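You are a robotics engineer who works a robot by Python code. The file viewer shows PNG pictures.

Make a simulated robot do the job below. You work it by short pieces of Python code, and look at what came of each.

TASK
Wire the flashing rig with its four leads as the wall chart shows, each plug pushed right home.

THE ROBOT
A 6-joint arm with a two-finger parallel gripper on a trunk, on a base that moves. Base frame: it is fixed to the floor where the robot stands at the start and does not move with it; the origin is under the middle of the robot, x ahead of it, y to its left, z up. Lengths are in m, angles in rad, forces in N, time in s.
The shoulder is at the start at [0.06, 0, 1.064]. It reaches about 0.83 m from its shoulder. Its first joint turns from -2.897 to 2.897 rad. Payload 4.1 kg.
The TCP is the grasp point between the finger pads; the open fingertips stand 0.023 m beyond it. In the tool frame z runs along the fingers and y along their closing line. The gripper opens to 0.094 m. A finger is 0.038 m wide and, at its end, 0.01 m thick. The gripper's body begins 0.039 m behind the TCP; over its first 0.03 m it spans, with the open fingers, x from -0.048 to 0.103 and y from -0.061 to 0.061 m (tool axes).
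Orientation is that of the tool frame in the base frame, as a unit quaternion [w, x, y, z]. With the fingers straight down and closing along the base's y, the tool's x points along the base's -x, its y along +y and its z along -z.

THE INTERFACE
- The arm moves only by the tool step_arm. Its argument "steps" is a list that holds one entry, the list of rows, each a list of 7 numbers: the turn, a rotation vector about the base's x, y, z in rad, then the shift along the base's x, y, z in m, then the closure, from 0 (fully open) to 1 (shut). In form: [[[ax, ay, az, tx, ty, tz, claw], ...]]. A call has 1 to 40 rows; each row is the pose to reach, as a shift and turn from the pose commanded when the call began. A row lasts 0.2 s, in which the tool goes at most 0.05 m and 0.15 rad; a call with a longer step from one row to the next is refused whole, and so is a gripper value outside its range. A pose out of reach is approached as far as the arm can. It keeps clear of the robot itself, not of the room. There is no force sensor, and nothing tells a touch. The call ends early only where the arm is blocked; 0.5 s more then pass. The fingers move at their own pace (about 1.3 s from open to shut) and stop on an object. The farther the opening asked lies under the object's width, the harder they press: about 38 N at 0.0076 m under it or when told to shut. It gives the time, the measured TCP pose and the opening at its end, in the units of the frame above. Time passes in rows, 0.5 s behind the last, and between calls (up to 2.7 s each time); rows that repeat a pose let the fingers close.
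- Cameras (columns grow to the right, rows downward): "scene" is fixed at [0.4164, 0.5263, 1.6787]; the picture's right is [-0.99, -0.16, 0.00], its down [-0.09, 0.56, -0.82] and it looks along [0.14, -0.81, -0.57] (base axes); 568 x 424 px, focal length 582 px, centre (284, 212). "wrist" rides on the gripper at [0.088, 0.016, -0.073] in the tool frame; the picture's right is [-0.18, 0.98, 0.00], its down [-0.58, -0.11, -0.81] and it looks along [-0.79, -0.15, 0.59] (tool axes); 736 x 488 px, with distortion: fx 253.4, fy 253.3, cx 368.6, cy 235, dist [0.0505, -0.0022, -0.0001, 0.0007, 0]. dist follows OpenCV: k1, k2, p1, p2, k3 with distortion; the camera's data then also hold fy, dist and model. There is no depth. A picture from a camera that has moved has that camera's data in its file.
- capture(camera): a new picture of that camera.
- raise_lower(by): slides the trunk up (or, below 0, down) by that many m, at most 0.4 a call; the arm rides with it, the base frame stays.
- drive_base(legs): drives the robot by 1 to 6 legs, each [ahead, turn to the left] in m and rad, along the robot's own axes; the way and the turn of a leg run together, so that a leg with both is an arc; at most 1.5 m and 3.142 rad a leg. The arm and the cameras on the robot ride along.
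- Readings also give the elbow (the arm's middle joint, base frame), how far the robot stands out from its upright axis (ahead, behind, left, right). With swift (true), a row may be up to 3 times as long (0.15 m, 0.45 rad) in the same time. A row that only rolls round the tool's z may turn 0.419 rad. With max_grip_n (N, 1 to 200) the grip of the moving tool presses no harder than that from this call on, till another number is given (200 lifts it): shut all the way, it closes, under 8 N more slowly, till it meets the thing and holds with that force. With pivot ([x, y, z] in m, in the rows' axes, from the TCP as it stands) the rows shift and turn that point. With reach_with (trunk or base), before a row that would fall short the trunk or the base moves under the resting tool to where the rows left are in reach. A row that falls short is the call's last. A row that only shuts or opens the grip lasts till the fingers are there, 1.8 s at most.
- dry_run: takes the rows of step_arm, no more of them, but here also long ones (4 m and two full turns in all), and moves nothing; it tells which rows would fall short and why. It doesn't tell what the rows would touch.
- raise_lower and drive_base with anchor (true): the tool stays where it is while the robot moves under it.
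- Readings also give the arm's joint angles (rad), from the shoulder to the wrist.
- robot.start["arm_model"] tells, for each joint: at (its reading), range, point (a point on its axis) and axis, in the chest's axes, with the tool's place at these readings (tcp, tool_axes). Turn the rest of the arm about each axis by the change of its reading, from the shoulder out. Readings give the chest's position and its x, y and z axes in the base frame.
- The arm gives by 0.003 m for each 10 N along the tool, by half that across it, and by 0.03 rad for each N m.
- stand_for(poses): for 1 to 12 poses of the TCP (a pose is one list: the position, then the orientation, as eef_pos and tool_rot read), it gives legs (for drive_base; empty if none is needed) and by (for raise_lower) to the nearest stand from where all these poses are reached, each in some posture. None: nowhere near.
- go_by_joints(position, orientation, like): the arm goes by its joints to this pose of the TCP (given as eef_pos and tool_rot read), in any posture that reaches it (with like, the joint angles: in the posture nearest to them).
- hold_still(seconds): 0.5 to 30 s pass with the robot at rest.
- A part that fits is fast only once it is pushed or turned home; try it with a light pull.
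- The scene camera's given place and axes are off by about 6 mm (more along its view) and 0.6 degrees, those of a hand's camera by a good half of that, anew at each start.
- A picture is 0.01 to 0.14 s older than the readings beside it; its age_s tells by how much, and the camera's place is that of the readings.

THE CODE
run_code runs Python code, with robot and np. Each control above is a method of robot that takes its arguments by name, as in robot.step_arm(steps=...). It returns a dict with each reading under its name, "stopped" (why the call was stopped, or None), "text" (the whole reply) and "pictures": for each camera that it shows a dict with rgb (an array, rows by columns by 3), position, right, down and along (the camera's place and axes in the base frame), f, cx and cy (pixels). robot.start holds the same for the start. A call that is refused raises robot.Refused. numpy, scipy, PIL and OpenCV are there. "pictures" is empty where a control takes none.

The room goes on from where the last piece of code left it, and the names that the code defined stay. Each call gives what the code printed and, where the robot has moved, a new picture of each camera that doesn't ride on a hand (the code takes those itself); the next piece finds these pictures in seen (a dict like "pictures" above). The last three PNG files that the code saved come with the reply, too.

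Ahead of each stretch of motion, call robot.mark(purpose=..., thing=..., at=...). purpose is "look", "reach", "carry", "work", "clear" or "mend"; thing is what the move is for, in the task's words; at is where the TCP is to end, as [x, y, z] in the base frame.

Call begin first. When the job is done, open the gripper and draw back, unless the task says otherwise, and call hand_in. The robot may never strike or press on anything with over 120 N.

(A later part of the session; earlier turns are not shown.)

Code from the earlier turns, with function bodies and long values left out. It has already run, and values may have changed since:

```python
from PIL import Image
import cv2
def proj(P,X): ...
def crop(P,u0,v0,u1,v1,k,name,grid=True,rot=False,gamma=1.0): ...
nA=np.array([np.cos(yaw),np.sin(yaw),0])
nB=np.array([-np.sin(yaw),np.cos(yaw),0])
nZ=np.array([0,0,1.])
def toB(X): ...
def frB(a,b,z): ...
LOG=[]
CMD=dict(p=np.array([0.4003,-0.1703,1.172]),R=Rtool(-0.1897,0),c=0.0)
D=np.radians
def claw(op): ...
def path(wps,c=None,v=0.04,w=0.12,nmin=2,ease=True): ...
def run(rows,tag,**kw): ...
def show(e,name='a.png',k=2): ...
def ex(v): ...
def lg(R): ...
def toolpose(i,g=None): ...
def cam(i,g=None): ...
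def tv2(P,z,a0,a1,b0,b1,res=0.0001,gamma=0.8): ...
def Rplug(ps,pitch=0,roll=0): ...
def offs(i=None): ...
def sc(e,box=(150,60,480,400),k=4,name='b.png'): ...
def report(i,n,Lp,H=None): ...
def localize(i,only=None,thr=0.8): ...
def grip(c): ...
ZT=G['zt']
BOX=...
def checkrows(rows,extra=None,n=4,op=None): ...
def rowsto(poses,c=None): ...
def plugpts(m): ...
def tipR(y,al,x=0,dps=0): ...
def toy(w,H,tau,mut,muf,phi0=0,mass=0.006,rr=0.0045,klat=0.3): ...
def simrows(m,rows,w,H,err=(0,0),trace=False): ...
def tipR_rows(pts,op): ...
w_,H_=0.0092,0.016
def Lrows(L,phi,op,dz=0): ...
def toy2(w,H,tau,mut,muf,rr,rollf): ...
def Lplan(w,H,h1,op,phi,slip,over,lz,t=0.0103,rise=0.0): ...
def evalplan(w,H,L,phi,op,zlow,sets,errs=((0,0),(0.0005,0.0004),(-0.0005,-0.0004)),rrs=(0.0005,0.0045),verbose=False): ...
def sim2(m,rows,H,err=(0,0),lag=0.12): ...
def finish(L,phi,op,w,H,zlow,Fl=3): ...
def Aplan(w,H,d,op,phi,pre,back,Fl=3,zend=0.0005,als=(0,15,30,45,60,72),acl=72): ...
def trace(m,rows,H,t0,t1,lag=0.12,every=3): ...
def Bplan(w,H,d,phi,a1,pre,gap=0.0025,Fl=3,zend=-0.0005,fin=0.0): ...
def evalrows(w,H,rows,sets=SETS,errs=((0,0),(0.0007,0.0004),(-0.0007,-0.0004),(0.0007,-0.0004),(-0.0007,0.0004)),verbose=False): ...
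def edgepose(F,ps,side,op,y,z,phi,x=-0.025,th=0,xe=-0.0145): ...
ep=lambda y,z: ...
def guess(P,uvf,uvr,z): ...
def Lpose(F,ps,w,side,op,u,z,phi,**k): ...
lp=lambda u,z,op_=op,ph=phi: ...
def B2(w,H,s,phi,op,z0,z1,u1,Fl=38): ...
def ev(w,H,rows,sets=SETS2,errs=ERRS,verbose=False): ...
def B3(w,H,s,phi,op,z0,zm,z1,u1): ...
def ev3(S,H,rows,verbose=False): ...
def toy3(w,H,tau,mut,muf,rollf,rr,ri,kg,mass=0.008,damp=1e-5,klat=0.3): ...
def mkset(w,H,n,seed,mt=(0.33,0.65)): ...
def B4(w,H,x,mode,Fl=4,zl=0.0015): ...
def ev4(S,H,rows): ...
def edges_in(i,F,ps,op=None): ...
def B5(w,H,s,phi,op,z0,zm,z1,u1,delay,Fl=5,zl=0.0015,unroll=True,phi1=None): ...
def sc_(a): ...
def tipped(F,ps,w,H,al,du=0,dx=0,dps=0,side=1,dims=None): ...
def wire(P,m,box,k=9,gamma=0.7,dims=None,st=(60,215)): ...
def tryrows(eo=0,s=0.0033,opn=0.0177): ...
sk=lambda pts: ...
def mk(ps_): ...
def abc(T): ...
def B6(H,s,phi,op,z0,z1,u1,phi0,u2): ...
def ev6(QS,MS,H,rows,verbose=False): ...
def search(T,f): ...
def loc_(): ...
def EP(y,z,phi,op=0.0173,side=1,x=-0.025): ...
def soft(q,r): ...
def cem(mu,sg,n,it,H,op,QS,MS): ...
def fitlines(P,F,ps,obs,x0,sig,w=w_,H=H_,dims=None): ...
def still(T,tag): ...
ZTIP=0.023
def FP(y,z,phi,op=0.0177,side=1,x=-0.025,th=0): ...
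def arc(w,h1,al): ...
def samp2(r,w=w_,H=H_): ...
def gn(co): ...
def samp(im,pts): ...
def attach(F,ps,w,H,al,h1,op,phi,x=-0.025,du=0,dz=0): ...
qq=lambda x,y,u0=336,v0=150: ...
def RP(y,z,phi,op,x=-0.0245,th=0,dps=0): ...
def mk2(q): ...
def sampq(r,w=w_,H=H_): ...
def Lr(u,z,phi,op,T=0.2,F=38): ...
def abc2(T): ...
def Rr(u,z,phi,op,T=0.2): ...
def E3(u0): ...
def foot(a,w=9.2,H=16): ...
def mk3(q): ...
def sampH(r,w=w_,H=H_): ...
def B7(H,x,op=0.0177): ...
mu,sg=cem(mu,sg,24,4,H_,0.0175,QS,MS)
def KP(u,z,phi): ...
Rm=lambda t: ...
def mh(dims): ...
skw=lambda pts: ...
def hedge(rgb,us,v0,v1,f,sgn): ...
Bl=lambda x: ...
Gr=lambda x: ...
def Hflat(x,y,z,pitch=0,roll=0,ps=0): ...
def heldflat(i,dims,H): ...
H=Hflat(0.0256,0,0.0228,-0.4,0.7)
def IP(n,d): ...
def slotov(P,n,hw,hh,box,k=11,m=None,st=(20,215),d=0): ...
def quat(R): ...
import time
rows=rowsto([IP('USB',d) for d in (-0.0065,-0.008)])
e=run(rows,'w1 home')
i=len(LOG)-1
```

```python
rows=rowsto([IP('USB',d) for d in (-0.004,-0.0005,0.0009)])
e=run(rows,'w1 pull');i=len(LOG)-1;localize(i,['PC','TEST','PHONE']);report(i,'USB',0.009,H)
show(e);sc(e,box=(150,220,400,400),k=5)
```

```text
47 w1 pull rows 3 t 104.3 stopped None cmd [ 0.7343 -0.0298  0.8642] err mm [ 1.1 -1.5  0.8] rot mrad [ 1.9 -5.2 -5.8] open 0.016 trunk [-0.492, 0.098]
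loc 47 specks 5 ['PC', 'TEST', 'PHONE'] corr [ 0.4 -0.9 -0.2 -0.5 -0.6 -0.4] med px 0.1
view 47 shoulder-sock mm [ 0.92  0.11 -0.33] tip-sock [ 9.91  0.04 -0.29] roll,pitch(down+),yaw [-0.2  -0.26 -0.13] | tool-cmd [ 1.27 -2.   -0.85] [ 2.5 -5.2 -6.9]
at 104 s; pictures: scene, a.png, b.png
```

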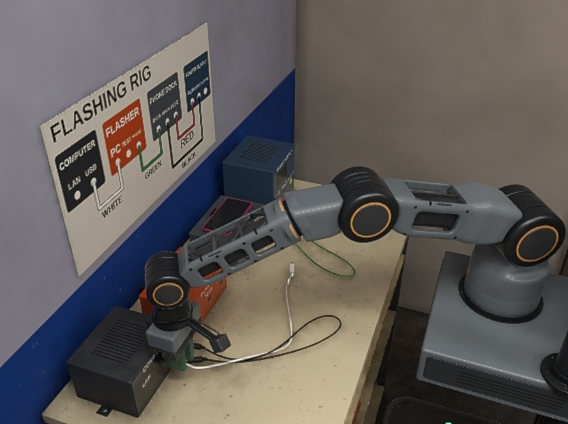

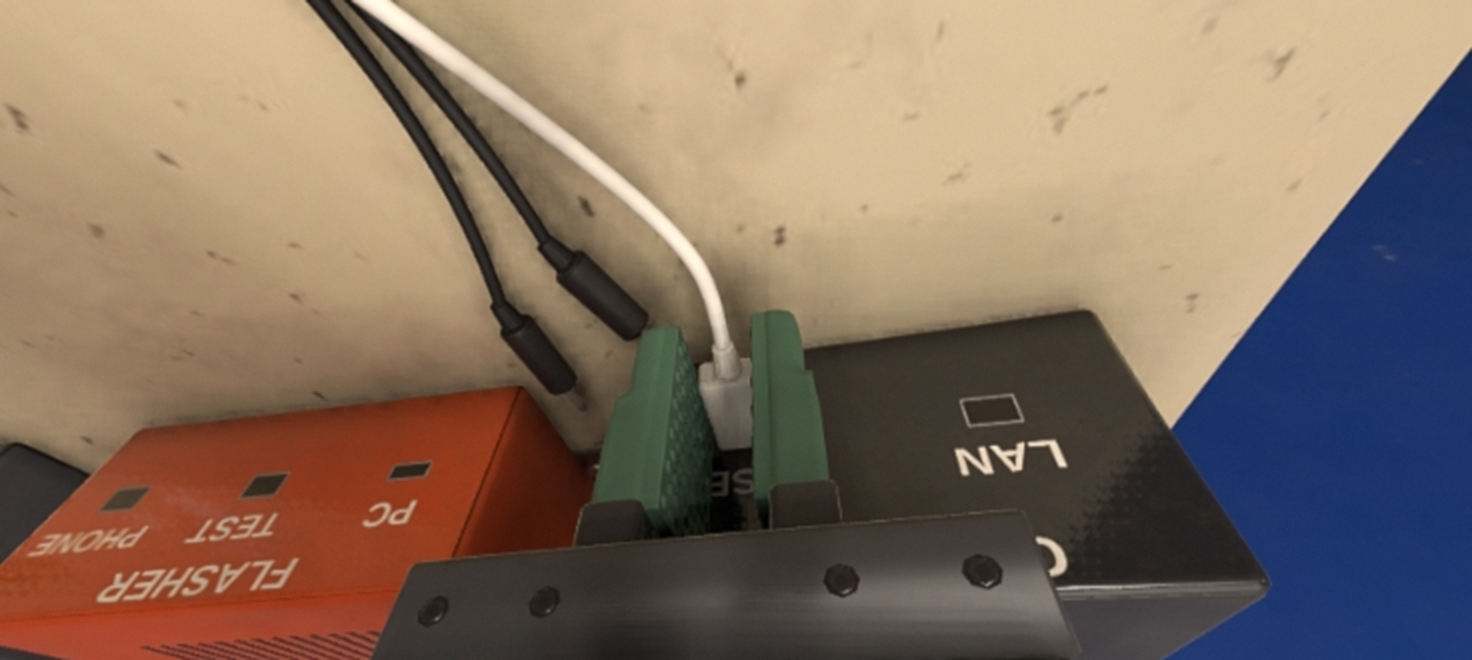

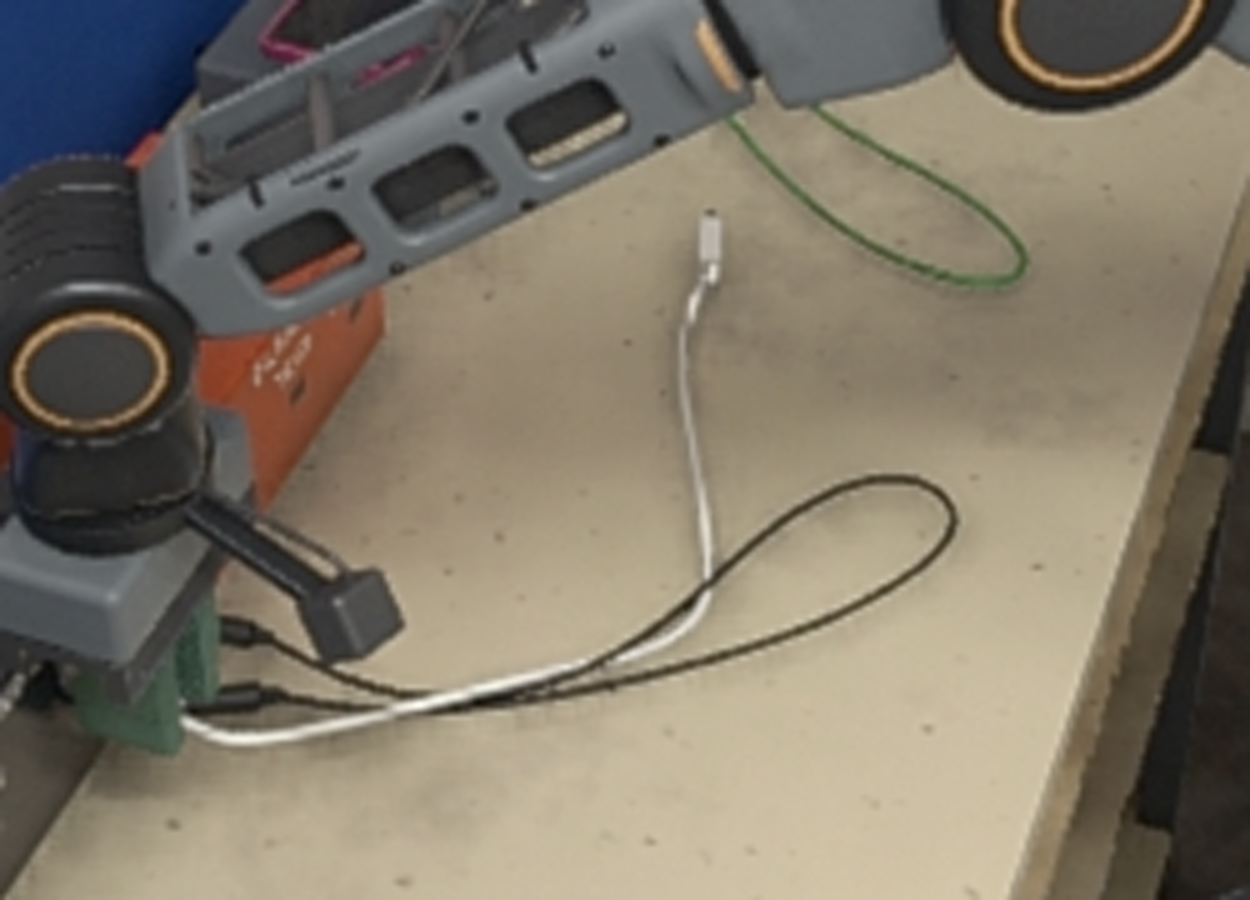

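```python
S=dict(cam('S'),rgb=LOG[47]['S']['rgb']);P=cam(47)
im=tv2(S,ZT+0.003,0.42,0.80,-0.50,0.03,res=0.0005);im2=tv2(P,ZT+0.004,0.42,0.80,-0.50,0.03,res=0.0005)
def tv3(P,z,a0,a1,b0,b1,res=0.0005,gamma=0.8,st=0.05):
    aa=np.arange(a1,a0,-res);bb=np.arange(b1,b0,-res);Bm,Am=np.meshgrid(bb,aa)
    X=Am[...,None]*nA+Bm[...,None]*nB+z*nZ
    uv=proj(P,X.reshape(-1,3)).reshape(*Am.shape,2).astype(np.float32)
    im=cv2.remap((255*(P['rgb']/255.)**gamma).astype(np.uint8),uv[...,0],uv[...,1],cv2.INTER_CUBIC)
    for a in np.arange(np.ceil(a0/st)*st,a1,st):
        y=int(round((a1-a)/res));cv2.putText(im,'%.2f'%a,(2,y+4),0,0.45,(0,0,255),1)
        for b in np.arange(np.ceil(b0/st)*st,b1,st):
            x=int(round((b1-b)/res));cv2.line(im,(x-3,y),(x+3,y),(0,0,255),1);cv2.line(im,(x,y-3),(x,y+3),(0,0,255),1)
    for b in np.arange(np.ceil(b0/st)*st,b1,st):
        x=int(round((b1-b)/res));cv2.putText(im,'%.2f'%b,(x-22,14),0,0.45,(255,255,0),1)
    return im
Image.fromarray(tv3(S,ZT+0.003,0.42,0.80,-0.55,0.03,res=0.0004)).save('a.png')
Image.fromarray(tv3(P,ZT+0.005,0.62,0.80,-0.22,0.02,res=0.0002,st=0.02)).save('b.png')
print(BOX)
```

```text
{'comp': (-0.0675, 0.0825, 0.901), 'flash': (-0.287, -0.117, 0.887), 'dock': (-0.512, -0.342, 0.883), 'ps': (-0.7275, -0.5675, 0.941)}
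at 104 s; pictures: a.png, b.png
```

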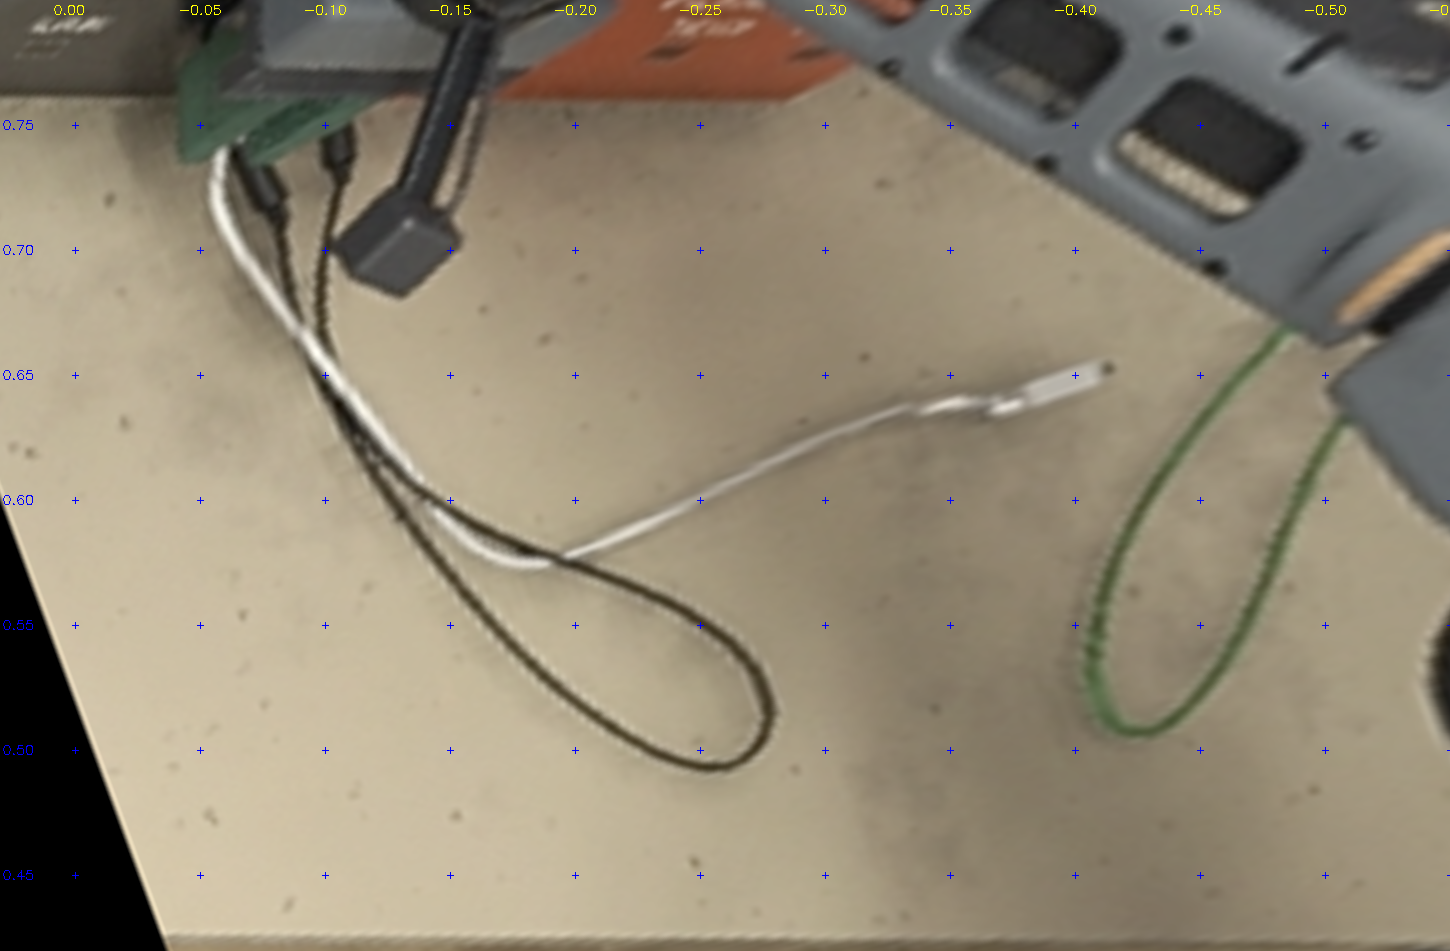

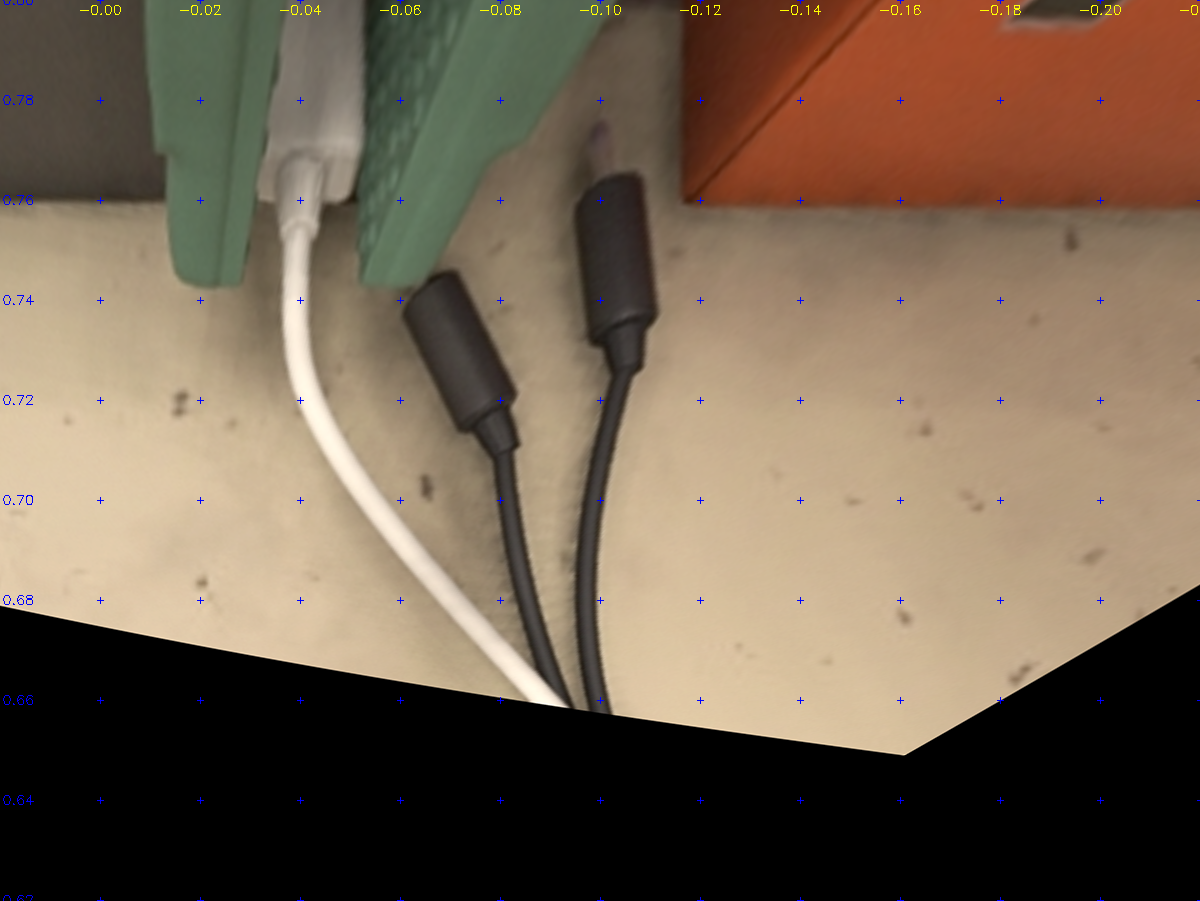

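```python
r=LOG[47]['r']
F1=frB(0.646,-0.396,ZT+0.008);ps1=-72.;o=(np.zeros(3),np.eye(3))
SD=-1
def KP(u,z,phi,hw=4.6,op=0.0171): return FP(hw+u,z,phi,op=op,side=SD)
tgt=FP(0,26,28,op=0.0172,side=SD);up=FP(0,62,28,op=0.0172,side=SD)
p0=CMD['p'].copy();R0=CMD['R'].copy()
def mixR(Ra,Rb,t): return ex(lg(Rb@Ra.T)*t)@Ra
c_open=claw(0.028)
save=dict(CMD);CMD['c']=c_open
wps=[(p0+nZ*0.025-nA*0.006,R0),(frB(0.70,-0.10,0.915),mixR(R0,tgt[1],0.15)),(frB(0.655,-0.30,0.905),mixR(R0,tgt[1],0.75)),up,tgt]
rows=path(wps,v=0.04,w=0.12);rows[:,6]=np.where(np.arange(len(rows))<4,c_open,claw(0.0172))
checkrows(rows,op=0.028,n=6);CMD.update(save)
print(len(rows));print(robot.dry_run(steps=[[[float(x) for x in r_] for r_ in rows]])['text'][:400])
print(np.round([toB(CMD['p']+r_[3:6]) for r_ in rows],3))
```

```text
clearance mm [(('fingers', 'comp'), 8.8), (('fingers', 'bench'), 10.7), (('rail', 'dock'), 11.1), (('rail', 'comp'), 13.8), (('block', 'comp'), 21.0), (('rail', 'flash'), 35.1)]
16
every row is in reach
[[ 0.732 -0.029  0.877]
 [ 0.723 -0.035  0.897]
 [ 0.709 -0.071  0.911]
 [ 0.698 -0.107  0.915]
 [ 0.689 -0.137  0.915]
 [ 0.68  -0.166  0.914]
 [ 0.673 -0.195  0.913]
 [ 0.666 -0.223  0.911]
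 [ 0.661 -0.25   0.91 ]
 [ 0.657 -0.276  0.907]
 [ 0.655 -0.301  0.905]
 [ 0.655 -0.329  0.9  ]
 [ 0.655 -0.355  0.892]
 [ 0.656 -0.367  0.879]
 [ 0.656 -0.367  0.853]
 [ 0.656 -0.367  0.843]]
at 104 s; pictures: scene
```

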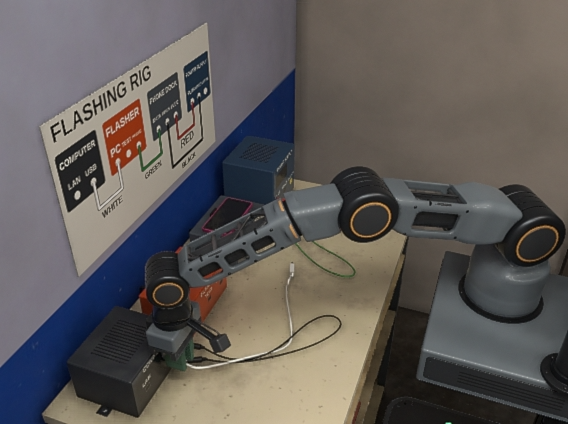

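```python
robot.mark(purpose='clear',thing='white lead plug in COMPUTER USB',at=[float(x) for x in p0+nZ*0.025-nA*0.006])
e=run([grip(c_open)()],'w1 release')
assert e['r']['opening']>0.022
robot.mark(purpose='reach',thing='white lead, free plug',at=[float(x) for x in tgt[0]])
e=run(rows,'to w2');i=len(LOG)-1;localize(i)
show(e);sc(e,box=(120,170,400,400),k=4)
```

```text
48 w1 release rows 1 t 105.6 stopped None cmd [ 0.7343 -0.0298  0.8642] err mm [-2.1 -1.4 -0.1] rot mrad [ 1.9 -5.2 -5.8] open 0.0279 trunk [-0.492, 0.098]
49 to w2 rows 16 t 109.6 stopped None cmd [ 0.6558 -0.3665  0.8431] err mm [-0.5 -1.5 -0.8] rot mrad [-0.6 -2.   1.6] open 0.0168 trunk [-0.492, 0.098]
loc 49 specks 11 [] corr [-0.4  0.9  1.2 -0.1  0.3 -0.3] med px 0.23
at 110 s; pictures: scene, a.png, b.png
```

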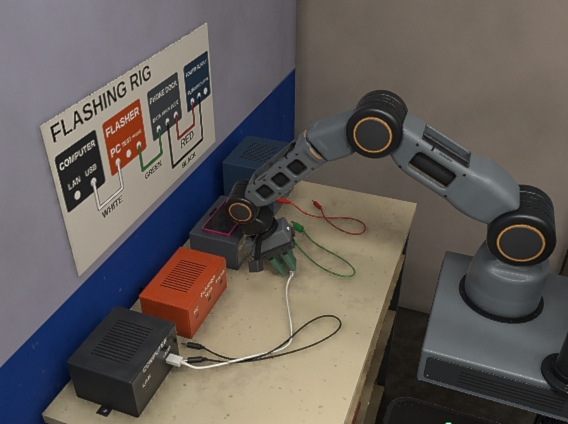

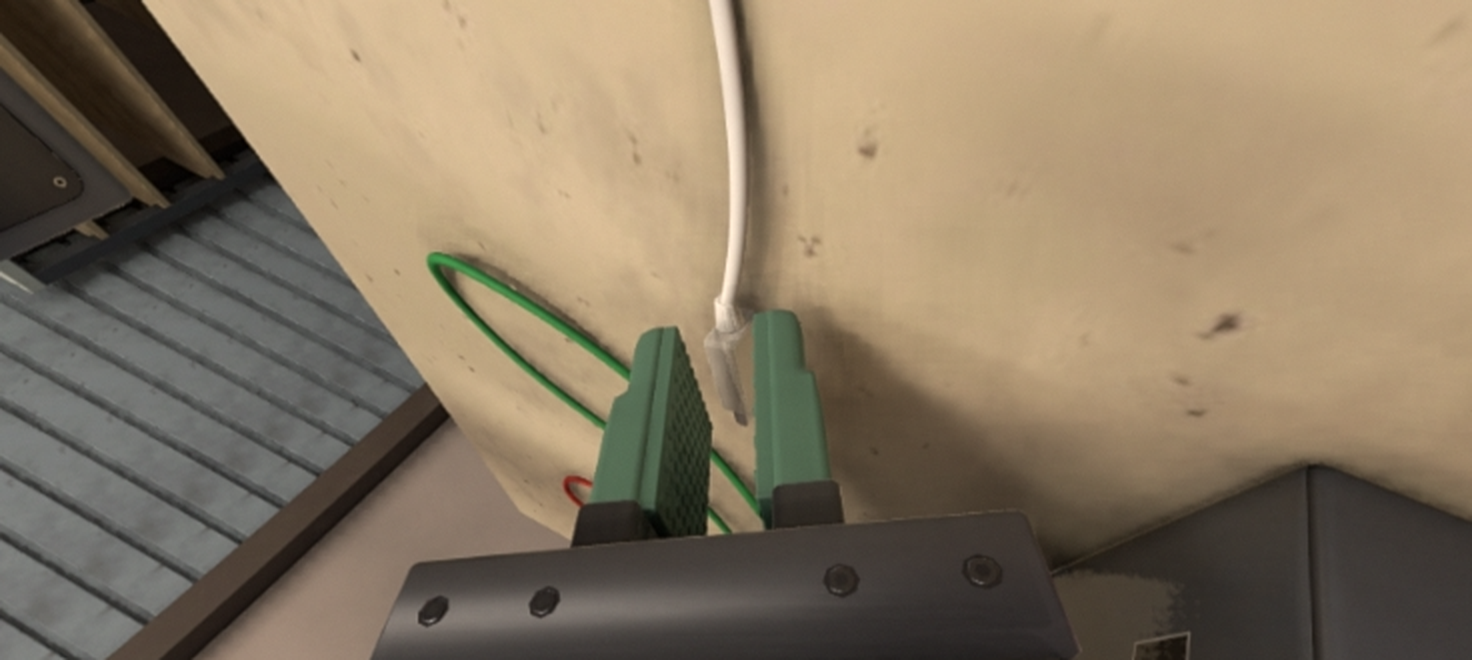

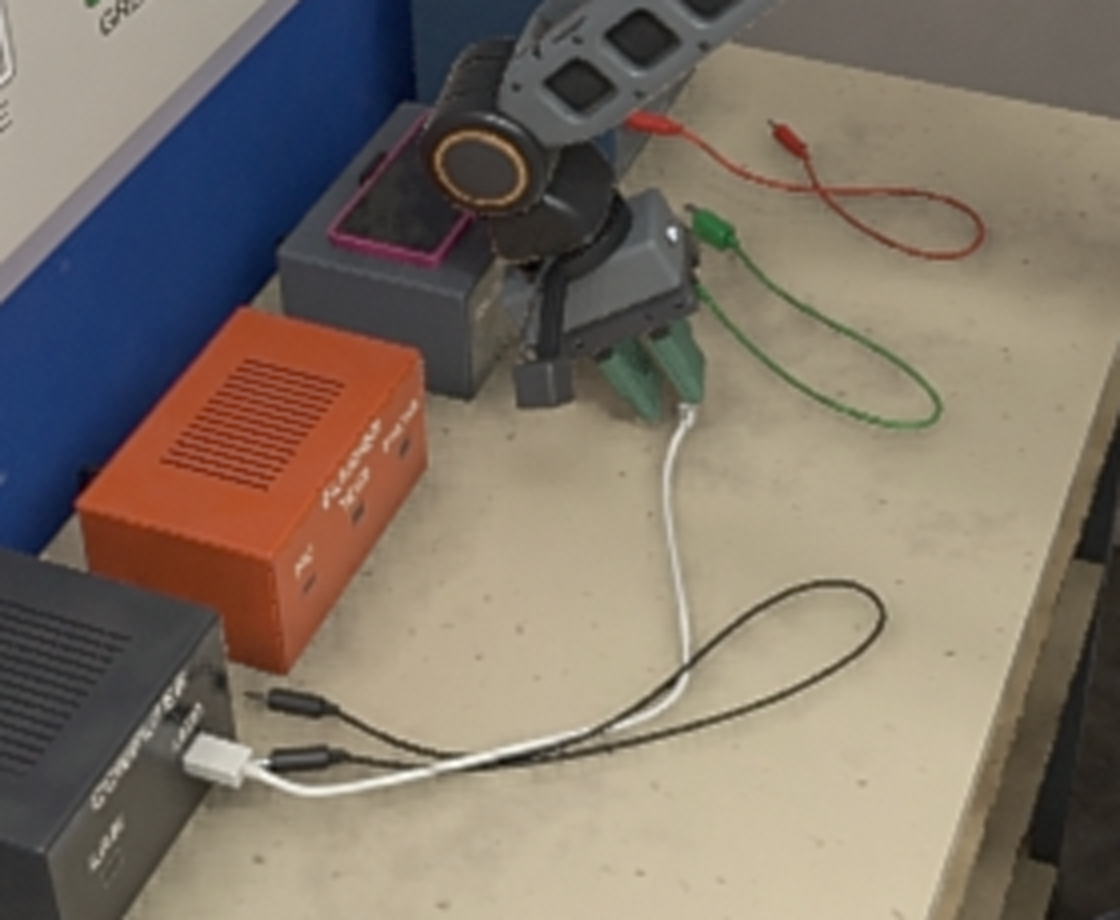

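```python
P=cam(49);box=(335,135,395,225)
m=tipped(F1,ps1,w_,H_,0)
Image.fromarray(np.concatenate([wire(P,None,box,k=11,st=(70,235)),wire(P,m,box,k=11,st=(70,235))],1)).save('a.png')
crop(P,*box,11,'b.png')
edges_in(49,F1,ps1);print(w_,H_)
```

```text
left [array([-4.68, 14.13, 17.37]), array([-26.68,  14.1 ,  17.32])]
right [array([-4.68, -0.71, 25.26]), array([-26.68,  -0.74,  25.21])]
0.0092 0.016
at 110 s; pictures: a.png, b.png
```

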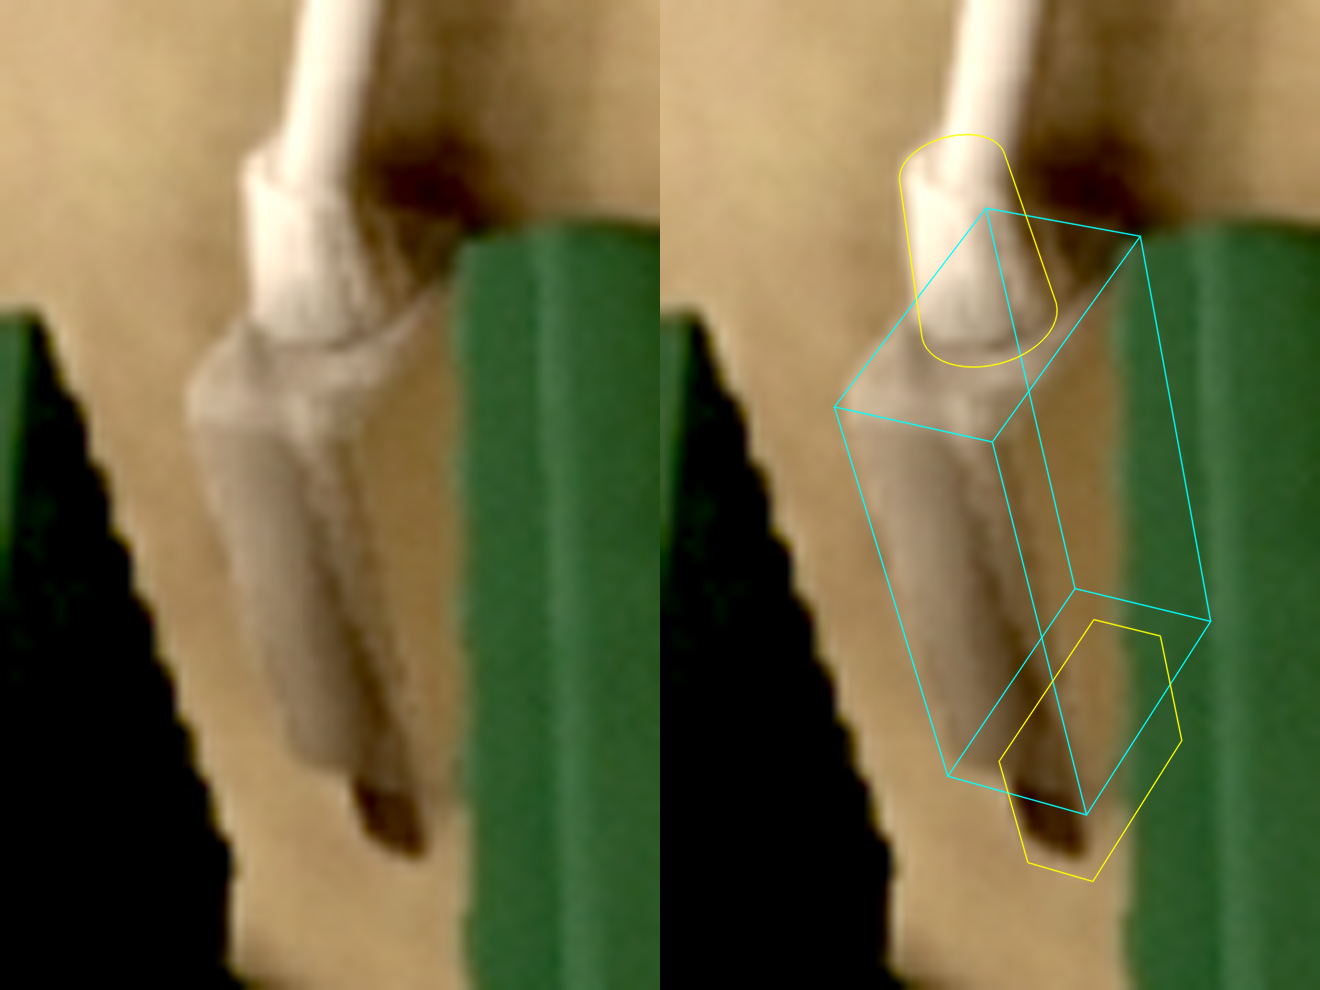

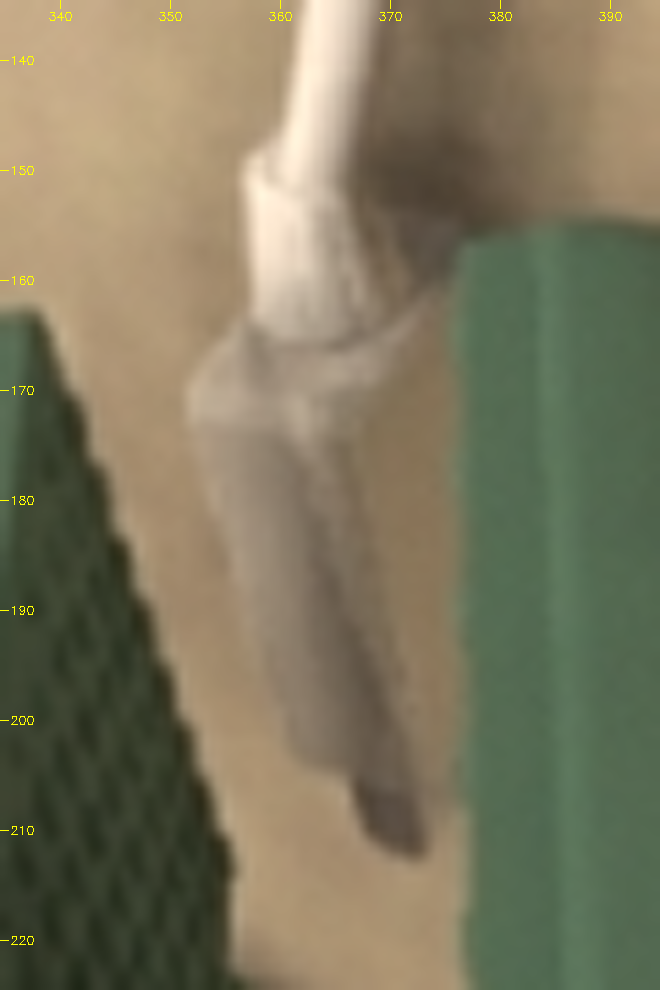

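```python
r=np.random.default_rng(5)
QS=[sampH(r) for _ in range(40)]
for q in QS: q['eo']=r.normal(0,0.00012)
MS=[mk3(q) for q in QS]
xw=[4.7,13,28,2,12.3,28,5.7,11.9,28,12.4,10,17.6]
t0=time.time()
for op in (0.0164,0.0168,0.0172,0.0176): print(op,ev6(QS,MS,H_,B7(H_,xw,op)),round(time.time()-t0))
print(np.round(mu,1))
```

```text
0.0164 0.95 3
0.0168 0.925 7
0.0172 0.875 10
0.0176 0.925 14
[ 4.6 12.5 27.4  5.4 11.9 29.5 10.5 10.3 20.8 11.8 10.1 17.6]
at 110 s; pictures: none, as the robot has not moved
```

```python
F1=F1-Rplug(ps1)[:,1]*0.0002;ps1=-72.3;o=offs(49)
K=lambda u,z,phi:KP(u,z,phi,op=0.0168)
poses=[K(-4.7,20,28),K(-4.7,15.5,28),K(-4.7,13,28),K(-1.5,12.6,28),K(2,12.3,28)]
rows=rowsto(poses);checkrows(rows,op=0.0168)
robot.mark(purpose='work',thing='white lead, free plug: roll it flat',at=[float(x) for x in K(12.4,10,17.6)[0]])
e=run(rows,'tip w2 a');i=len(LOG)-1;localize(i);edges_in(i,F1,ps1)
P=cam(i);box=(325,140,395,240)
m=tipped(F1,ps1,w_,H_,20,side=SD)
Image.fromarray(np.concatenate([wire(P,None,box,k=10,st=(50,235)),wire(P,m,box,k=10,st=(50,235))],1)).save('a.png')
```

```text
clearance mm [(('fingers', 'bench'), 0.4), (('rail', 'dock'), 5.1), (('rail', 'flash'), 31.7), (('rail', 'bench'), 36.5)]
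50 tip w2 a rows 5 t 111.1 stopped None cmd [ 0.6498 -0.3672  0.8301] err mm [-0.1 -0.9  2.5] rot mrad [-7.   1.8 -2.9] open 0.0173 trunk [-0.492, 0.098]
loc 50 specks 9 [] corr [-0.9  0.7  1.7 -1.2 -0.4 -0.3] med px 0.22
left [array([-5.87,  7.46,  7.1 ]), array([-27.87,   7.53,   7.02])]
right [array([-5.94, -7.78, 15.28]), array([-27.94,  -7.72,  15.2 ])]
at 111 s; pictures: scene, a.png
```

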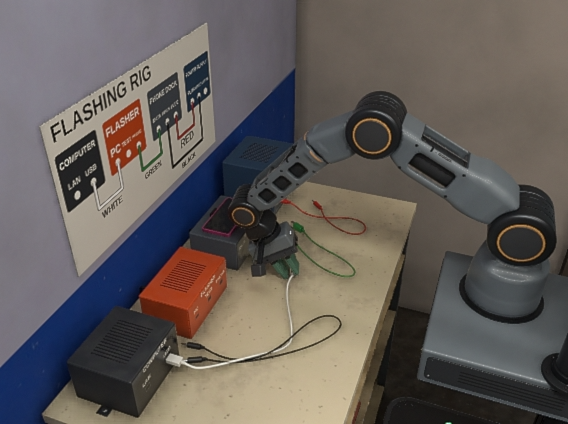

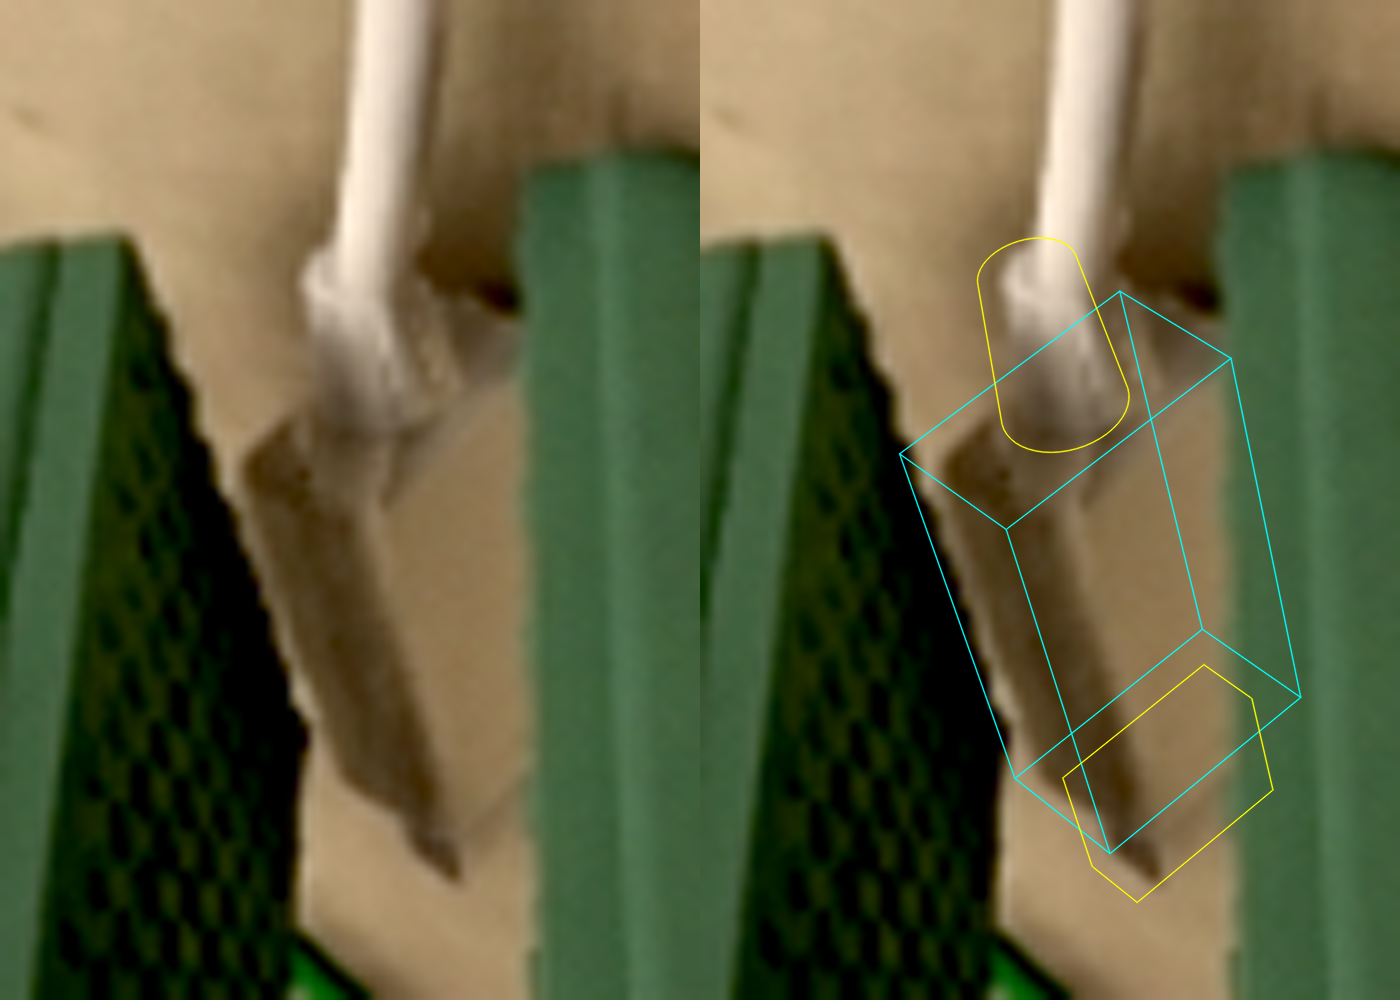

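```python
i=50;P=cam(i);box=(325,140,395,240);k=10
def fedges(im,i,box,k,op=None,col=(255,0,0)):
    R,p_=toolpose(i);op=op or LOG[i]['r']['opening'];P=cam(i)
    for sg in(1,-1):
        X=np.array([[-0.019,sg*op/2,ZTIP],[0.019,sg*op/2,ZTIP],[0.019,sg*(op/2+0.01),ZTIP]])@R.T+p_
        cv2.polylines(im,[np.round(((proj(P,X)-box[:2]+.5)*k-.5)*16).astype(np.int32)],False,col,1,cv2.LINE_AA,4)
    return im
ims=[fedges(wire(P,tipped(F1,ps1,w_,H_,al,du=du,side=SD),box,k=k,st=(50,235)),i,box,k) for al,du in((12,0),(20,-0.0013))]
Image.fromarray(np.concatenate(ims,1)).save('a.png')
# compare with the same stage on w1
crop(LOG[34]['P'],325,140,395,240,10,'b.png',gamma=0.8);edges_in(50,F1,ps1)
for j in (33,34,35): print(j,np.round(1000*toB(np.array(LOG[j]['r']['eef_pos'])-LOG[j]['cmd']['p']),1))
```

```text
left [array([-5.87,  7.46,  7.1 ]), array([-27.87,   7.53,   7.02])]
right [array([-5.94, -7.78, 15.28]), array([-27.94,  -7.72,  15.2 ])]
33 [-0.1 -1.2  1.1]
34 [-0.5 -1.   3.6]
35 [-0.2 -0.6 -1.2]
at 111 s; pictures: a.png, b.png
```

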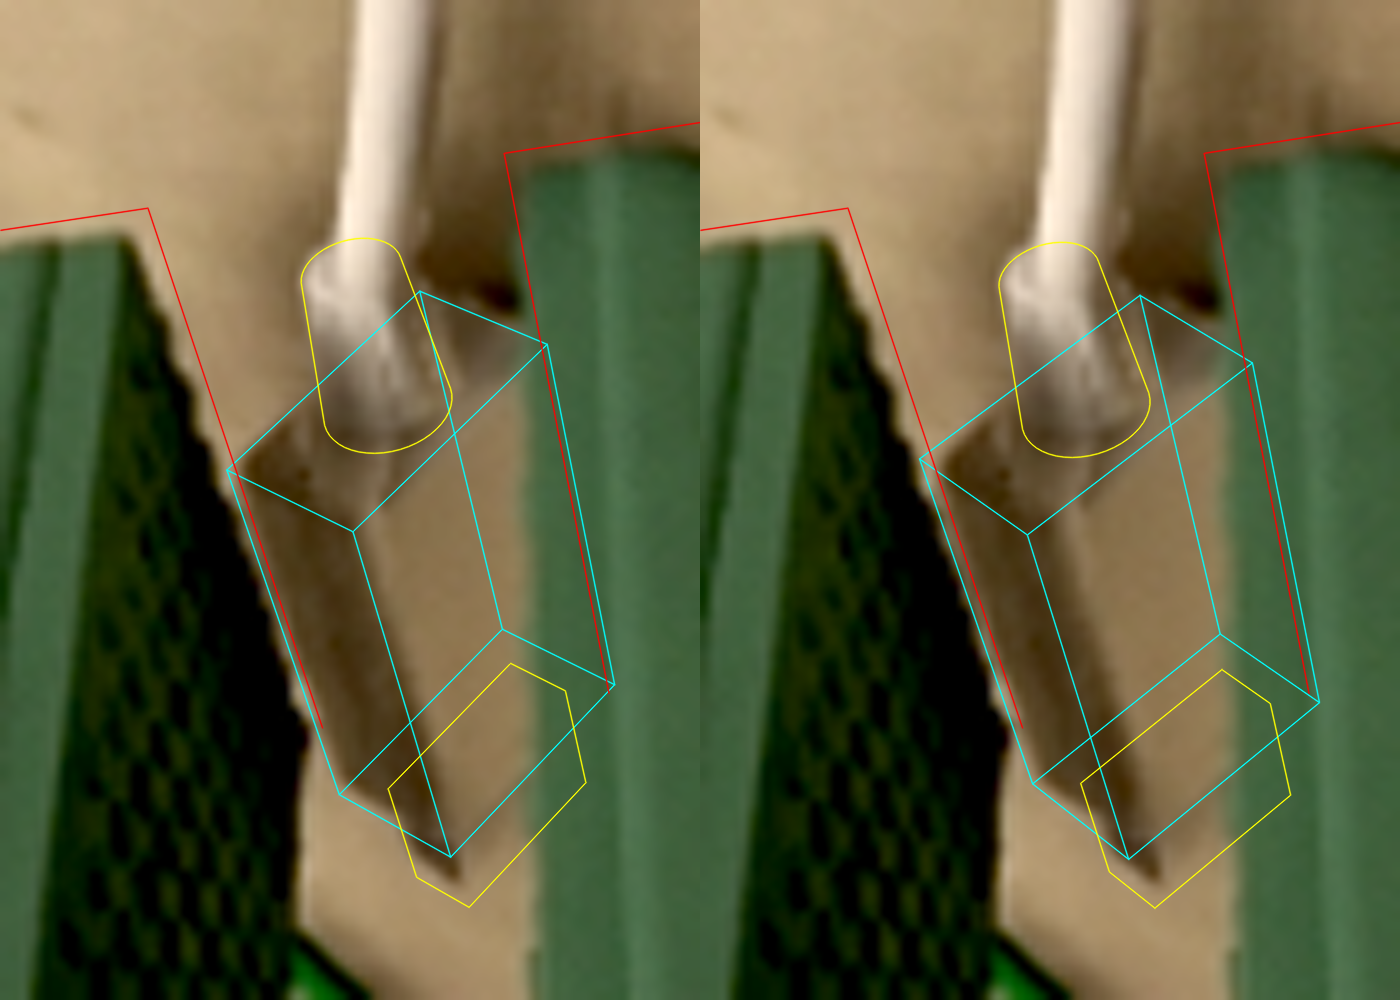

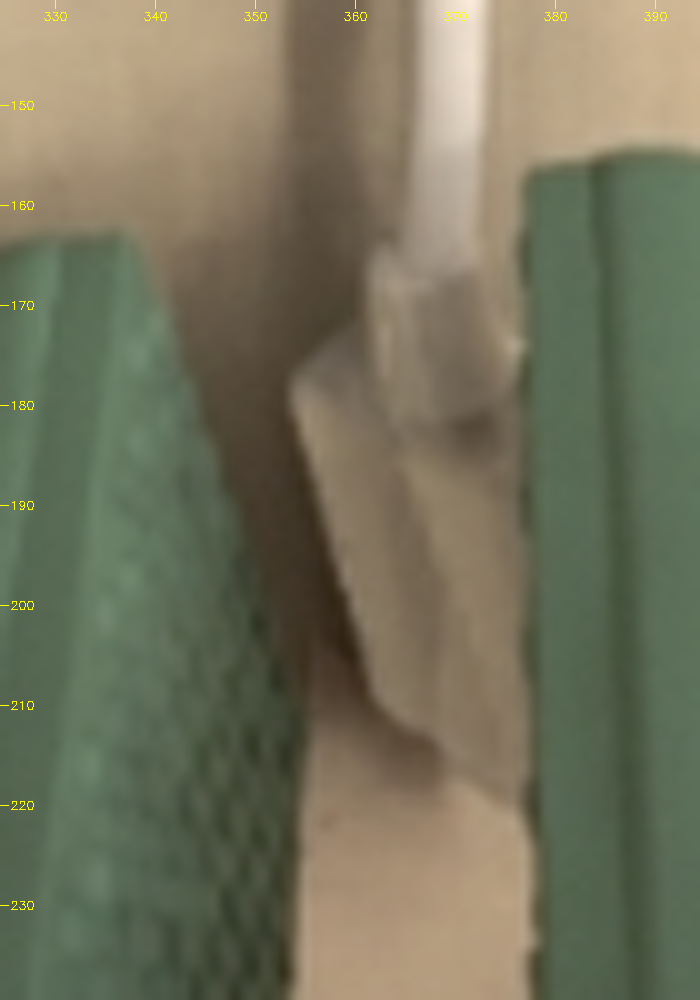

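```python
r=np.random.default_rng(7)
def rowsL(L,op): return [Lrows([(l[0]*1e-3,l[1]*1e-3)],l[2],op)[0][:4]+((l[3] if len(l)>3 else 0.2),) for l in L]
L1=[(-4.7,20,28),(-4.7,15.5,28),(-4.7,13,28),(-1.5,12.6,28),(2,12.3,28),(2,12.3,28,1.5)]
keepq=[];t0=time.time();allr=[]
while time.time()-t0<100:
    q=sampq(r);q.update(th=0.0102,er=(r.normal(0.0007,0.0008),r.normal(0,0.0004)),eo=0,tau=r.uniform(0,60));m=mk3(q)
    a=sim2(m,rowsL(L1,0.0170),H_,q['er'])[-1];al=a[0]
    du=a[1]-(H_/2*np.sin(D(al))-w_/2*np.cos(D(al))+w_/2)*1000
    allr.append((al,du,a[4]))
    if 10<al<18 and -1<du<0.5 and a[4]>2: keepq.append((q,m,al,du,a[4]))
allr=np.array(allr);print(len(allr),len(keepq),np.percentile(allr[:,0],[5,25,50,75,95]))
for q,m,al,du,lag in keepq[:30]: print(round(al,1),round(du,1),round(lag,1),{k:round(float(q[k]),4) for k in('mut','muf','rf','rt','imp','d0','mass')},np.round(1000*np.array(q['er']),1))
```

```text
1794 224 [-0.      0.     11.7418 21.5448 27.3035]
14.0 -0.2 2.8 {'mut': 0.5727, 'muf': 0.4234, 'rf': 0.0, 'rt': 0.001, 'imp': 3.0, 'd0': 0.8, 'mass': 0.015} [0.3 0.1]
15.9 -0.8 2.2 {'mut': 0.4639, 'muf': 0.2369, 'rf': 0.001, 'rt': 0.0, 'imp': 3.0, 'd0': 0.8, 'mass': 0.004} [0.7 0.3]
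15.0 0.1 2.8 {'mut': 0.5165, 'muf': 0.7364, 'rf': 0.0, 'rt': 0.004, 'imp': 1.0, 'd0': 0.95, 'mass': 0.015} [ 1.3 -0.1]
11.5 0.1 3.0 {'mut': 0.2324, 'muf': 0.1461, 'rf': 0.0, 'rt': 0.001, 'imp': 3.0, 'd0': 0.99, 'mass': 0.015} [-0.2  0.4]
14.7 0.0 2.2 {'mut': 0.4255, 'muf': 0.7644, 'rf': 0.0, 'rt': 0.002, 'imp': 3.0, 'd0': 0.8, 'mass': 0.008} [1.2 0.5]
11.0 -0.1 2.9 {'mut': 0.5727, 'muf': 0.4124, 'rf': 0.0, 'rt': 0.002, 'imp': 3.0, 'd0': 0.8, 'mass': 0.008} [-0.2 -0. ]
16.8 -0.1 2.8 {'mut': 0.5365, 'muf': 0.0933, 'rf': 0.0, 'rt': 0.0, 'imp': 30.0, 'd0': 0.95, 'mass': 0.008} [0.4 0.1]
13.2 -0.2 2.9 {'mut': 0.5665, 'muf': 0.087, 'rf': 0.0, 'rt': 0.0, 'imp': 10.0, 'd0': 0.8, 'mass': 0.008} [ 0.2 -0.1]
14.0 0.2 2.6 {'mut': 0.7427, 'muf': 0.3477, 'rf': 0.0, 'rt': 0.004, 'imp': 10.0, 'd0': 0.8, 'mass': 0.004} [1. 0.]
16.4 -0.4 2.9 {'mut': 0.3058, 'muf': 0.0936, 'rf': 0.0, 'rt': 0.0, 'imp': 3.0, 'd0': 0.95, 'mass': 0.015} [0.7 0.1]
17.6 -0.3 3.0 {'mut': 0.5718, 'muf': 0.1681, 'rf': 0.0, 'rt': 0.001, 'imp': 3.0, 'd0': 0.99, 'mass': 0.015} [ 0.4 -0. ]
14.4 -0.1 2.7 {'mut': 0.2803, 'muf': 0.1212, 'rf': 0.0, 'rt': 0.001, 'imp': 10.0, 'd0': 0.95, 'mass': 0.008} [0.7 0.4]
15.7 -0.2 2.7 {'mut': 0.3135, 'muf': 0.0523, 'rf': 0.0, 'rt': 0.0, 'imp': 10.0, 'd0': 0.8, 'mass': 0.008} [ 1.  -0.2]
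10.7 -0.2 2.7 {'mut': 0.2121, 'muf': 0.0866, 'rf': 0.0, 'rt': 0.0, 'imp': 10.0, 'd0': 0.8, 'mass': 0.004} [-0.4  0.1]
17.9 -0.0 3.5 {'mut': 0.5426, 'muf': 0.9441, 'rf': 0.0, 'rt': 0.0, 'imp': 10.0, 'd0': 0.8, 'mass': 0.015} [-0.9 -0.1]
10.7 0.0 2.9 {'mut': 0.2999, 'muf': 0.2725, 'rf': 0.003, 'rt': 0.0, 'imp': 30.0, 'd0': 0.95, 'mass': 0.015} [-0.   0.2]
11.9 -0.0 3.5 {'mut': 0.6785, 'muf': 0.4913, 'rf': 0.003, 'rt': 0.002, 'imp': 3.0, 'd0': 0.95, 'mass': 0.004} [-0.5 -0.5]
13.1 0.1 3.6 {'mut': 0.7556, 'muf': 0.4377, 'rf': 0.0, 'rt': 0.002, 'imp': 3.0, 'd0': 0.95, 'mass': 0.008} [-1.4 -0.3]
17.6 -0.2 3.0 {'mut': 0.3526, 'muf': 0.0505, 'rf': 0.0, 'rt': 0.0, 'imp': 30.0, 'd0': 0.99, 'mass': 0.004} [ 1.3 -0.2]
10.1 -0.5 3.2 {'mut': 0.3727, 'muf': 0.1816, 'rf': 0.0, 'rt': 0.0, 'imp': 3.0, 'd0': 0.8, 'mass': 0.004} [-0.7 -0.5]
17.4 0.1 2.8 {'mut': 0.6105, 'muf': 0.2377, 'rf': 0.0, 'rt': 0.002, 'imp': 30.0, 'd0': 0.8, 'mass': 0.015} [ 0.8 -0.1]
15.7 -0.4 2.0 {'mut': 0.3144, 'muf': 0.3749, 'rf': 0.0, 'rt': 0.001, 'imp': 3.0, 'd0': 0.8, 'mass': 0.004} [0.8 0.5]
16.3 -0.2 2.4 {'mut': 0.8262, 'muf': 0.4326, 'rf': 0.0, 'rt': 0.002, 'imp': 3.0, 'd0': 0.8, 'mass': 0.015} [0.7 0.3]
14.8 -0.7 2.3 {'mut': 0.8996, 'muf': 0.183, 'rf': 0.0, 'rt': 0.0, 'imp': 3.0, 'd0': 0.8, 'mass': 0.004} [0.4 0.3]
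16.1 -0.0 3.3 {'mut': 0.3698, 'muf': 0.0644, 'rf': 0.0, 'rt': 0.0, 'imp': 30.0, 'd0': 0.99, 'mass': 0.015} [ 0.5 -0.4]
13.5 -0.6 2.6 {'mut': 0.9482, 'muf': 0.4213, 'rf': 0.003, 'rt': 0.002, 'imp': 1.0, 'd0': 0.95, 'mass': 0.008} [0.2 0.5]
14.5 -0.2 3.3 {'mut': 0.6371, 'muf': 0.0596, 'rf': 0.0, 'rt': 0.0, 'imp': 10.0, 'd0': 0.99, 'mass': 0.008} [ 0.4 -0.1]
16.5 -0.2 3.6 {'mut': 0.5419, 'muf': 0.1884, 'rf': 0.0, 'rt': 0.001, 'imp': 3.0, 'd0': 0.99, 'mass': 0.015} [-0.3 -0.5]
15.8 -0.7 2.5 {'mut': 0.9814, 'muf': 0.213, 'rf': 0.0, 'rt': 0.002, 'imp': 1.0, 'd0': 0.95, 'mass': 0.015} [0.2 0.5]
12.1 -0.1 2.5 {'mut': 0.8771, 'muf': 0.5309, 'rf': 0.0, 'rt': 0.0, 'imp': 3.0, 'd0': 0.8, 'mass': 0.015} [-0.4  0.6]
at 111 s; pictures: none, as the robot has not moved
```

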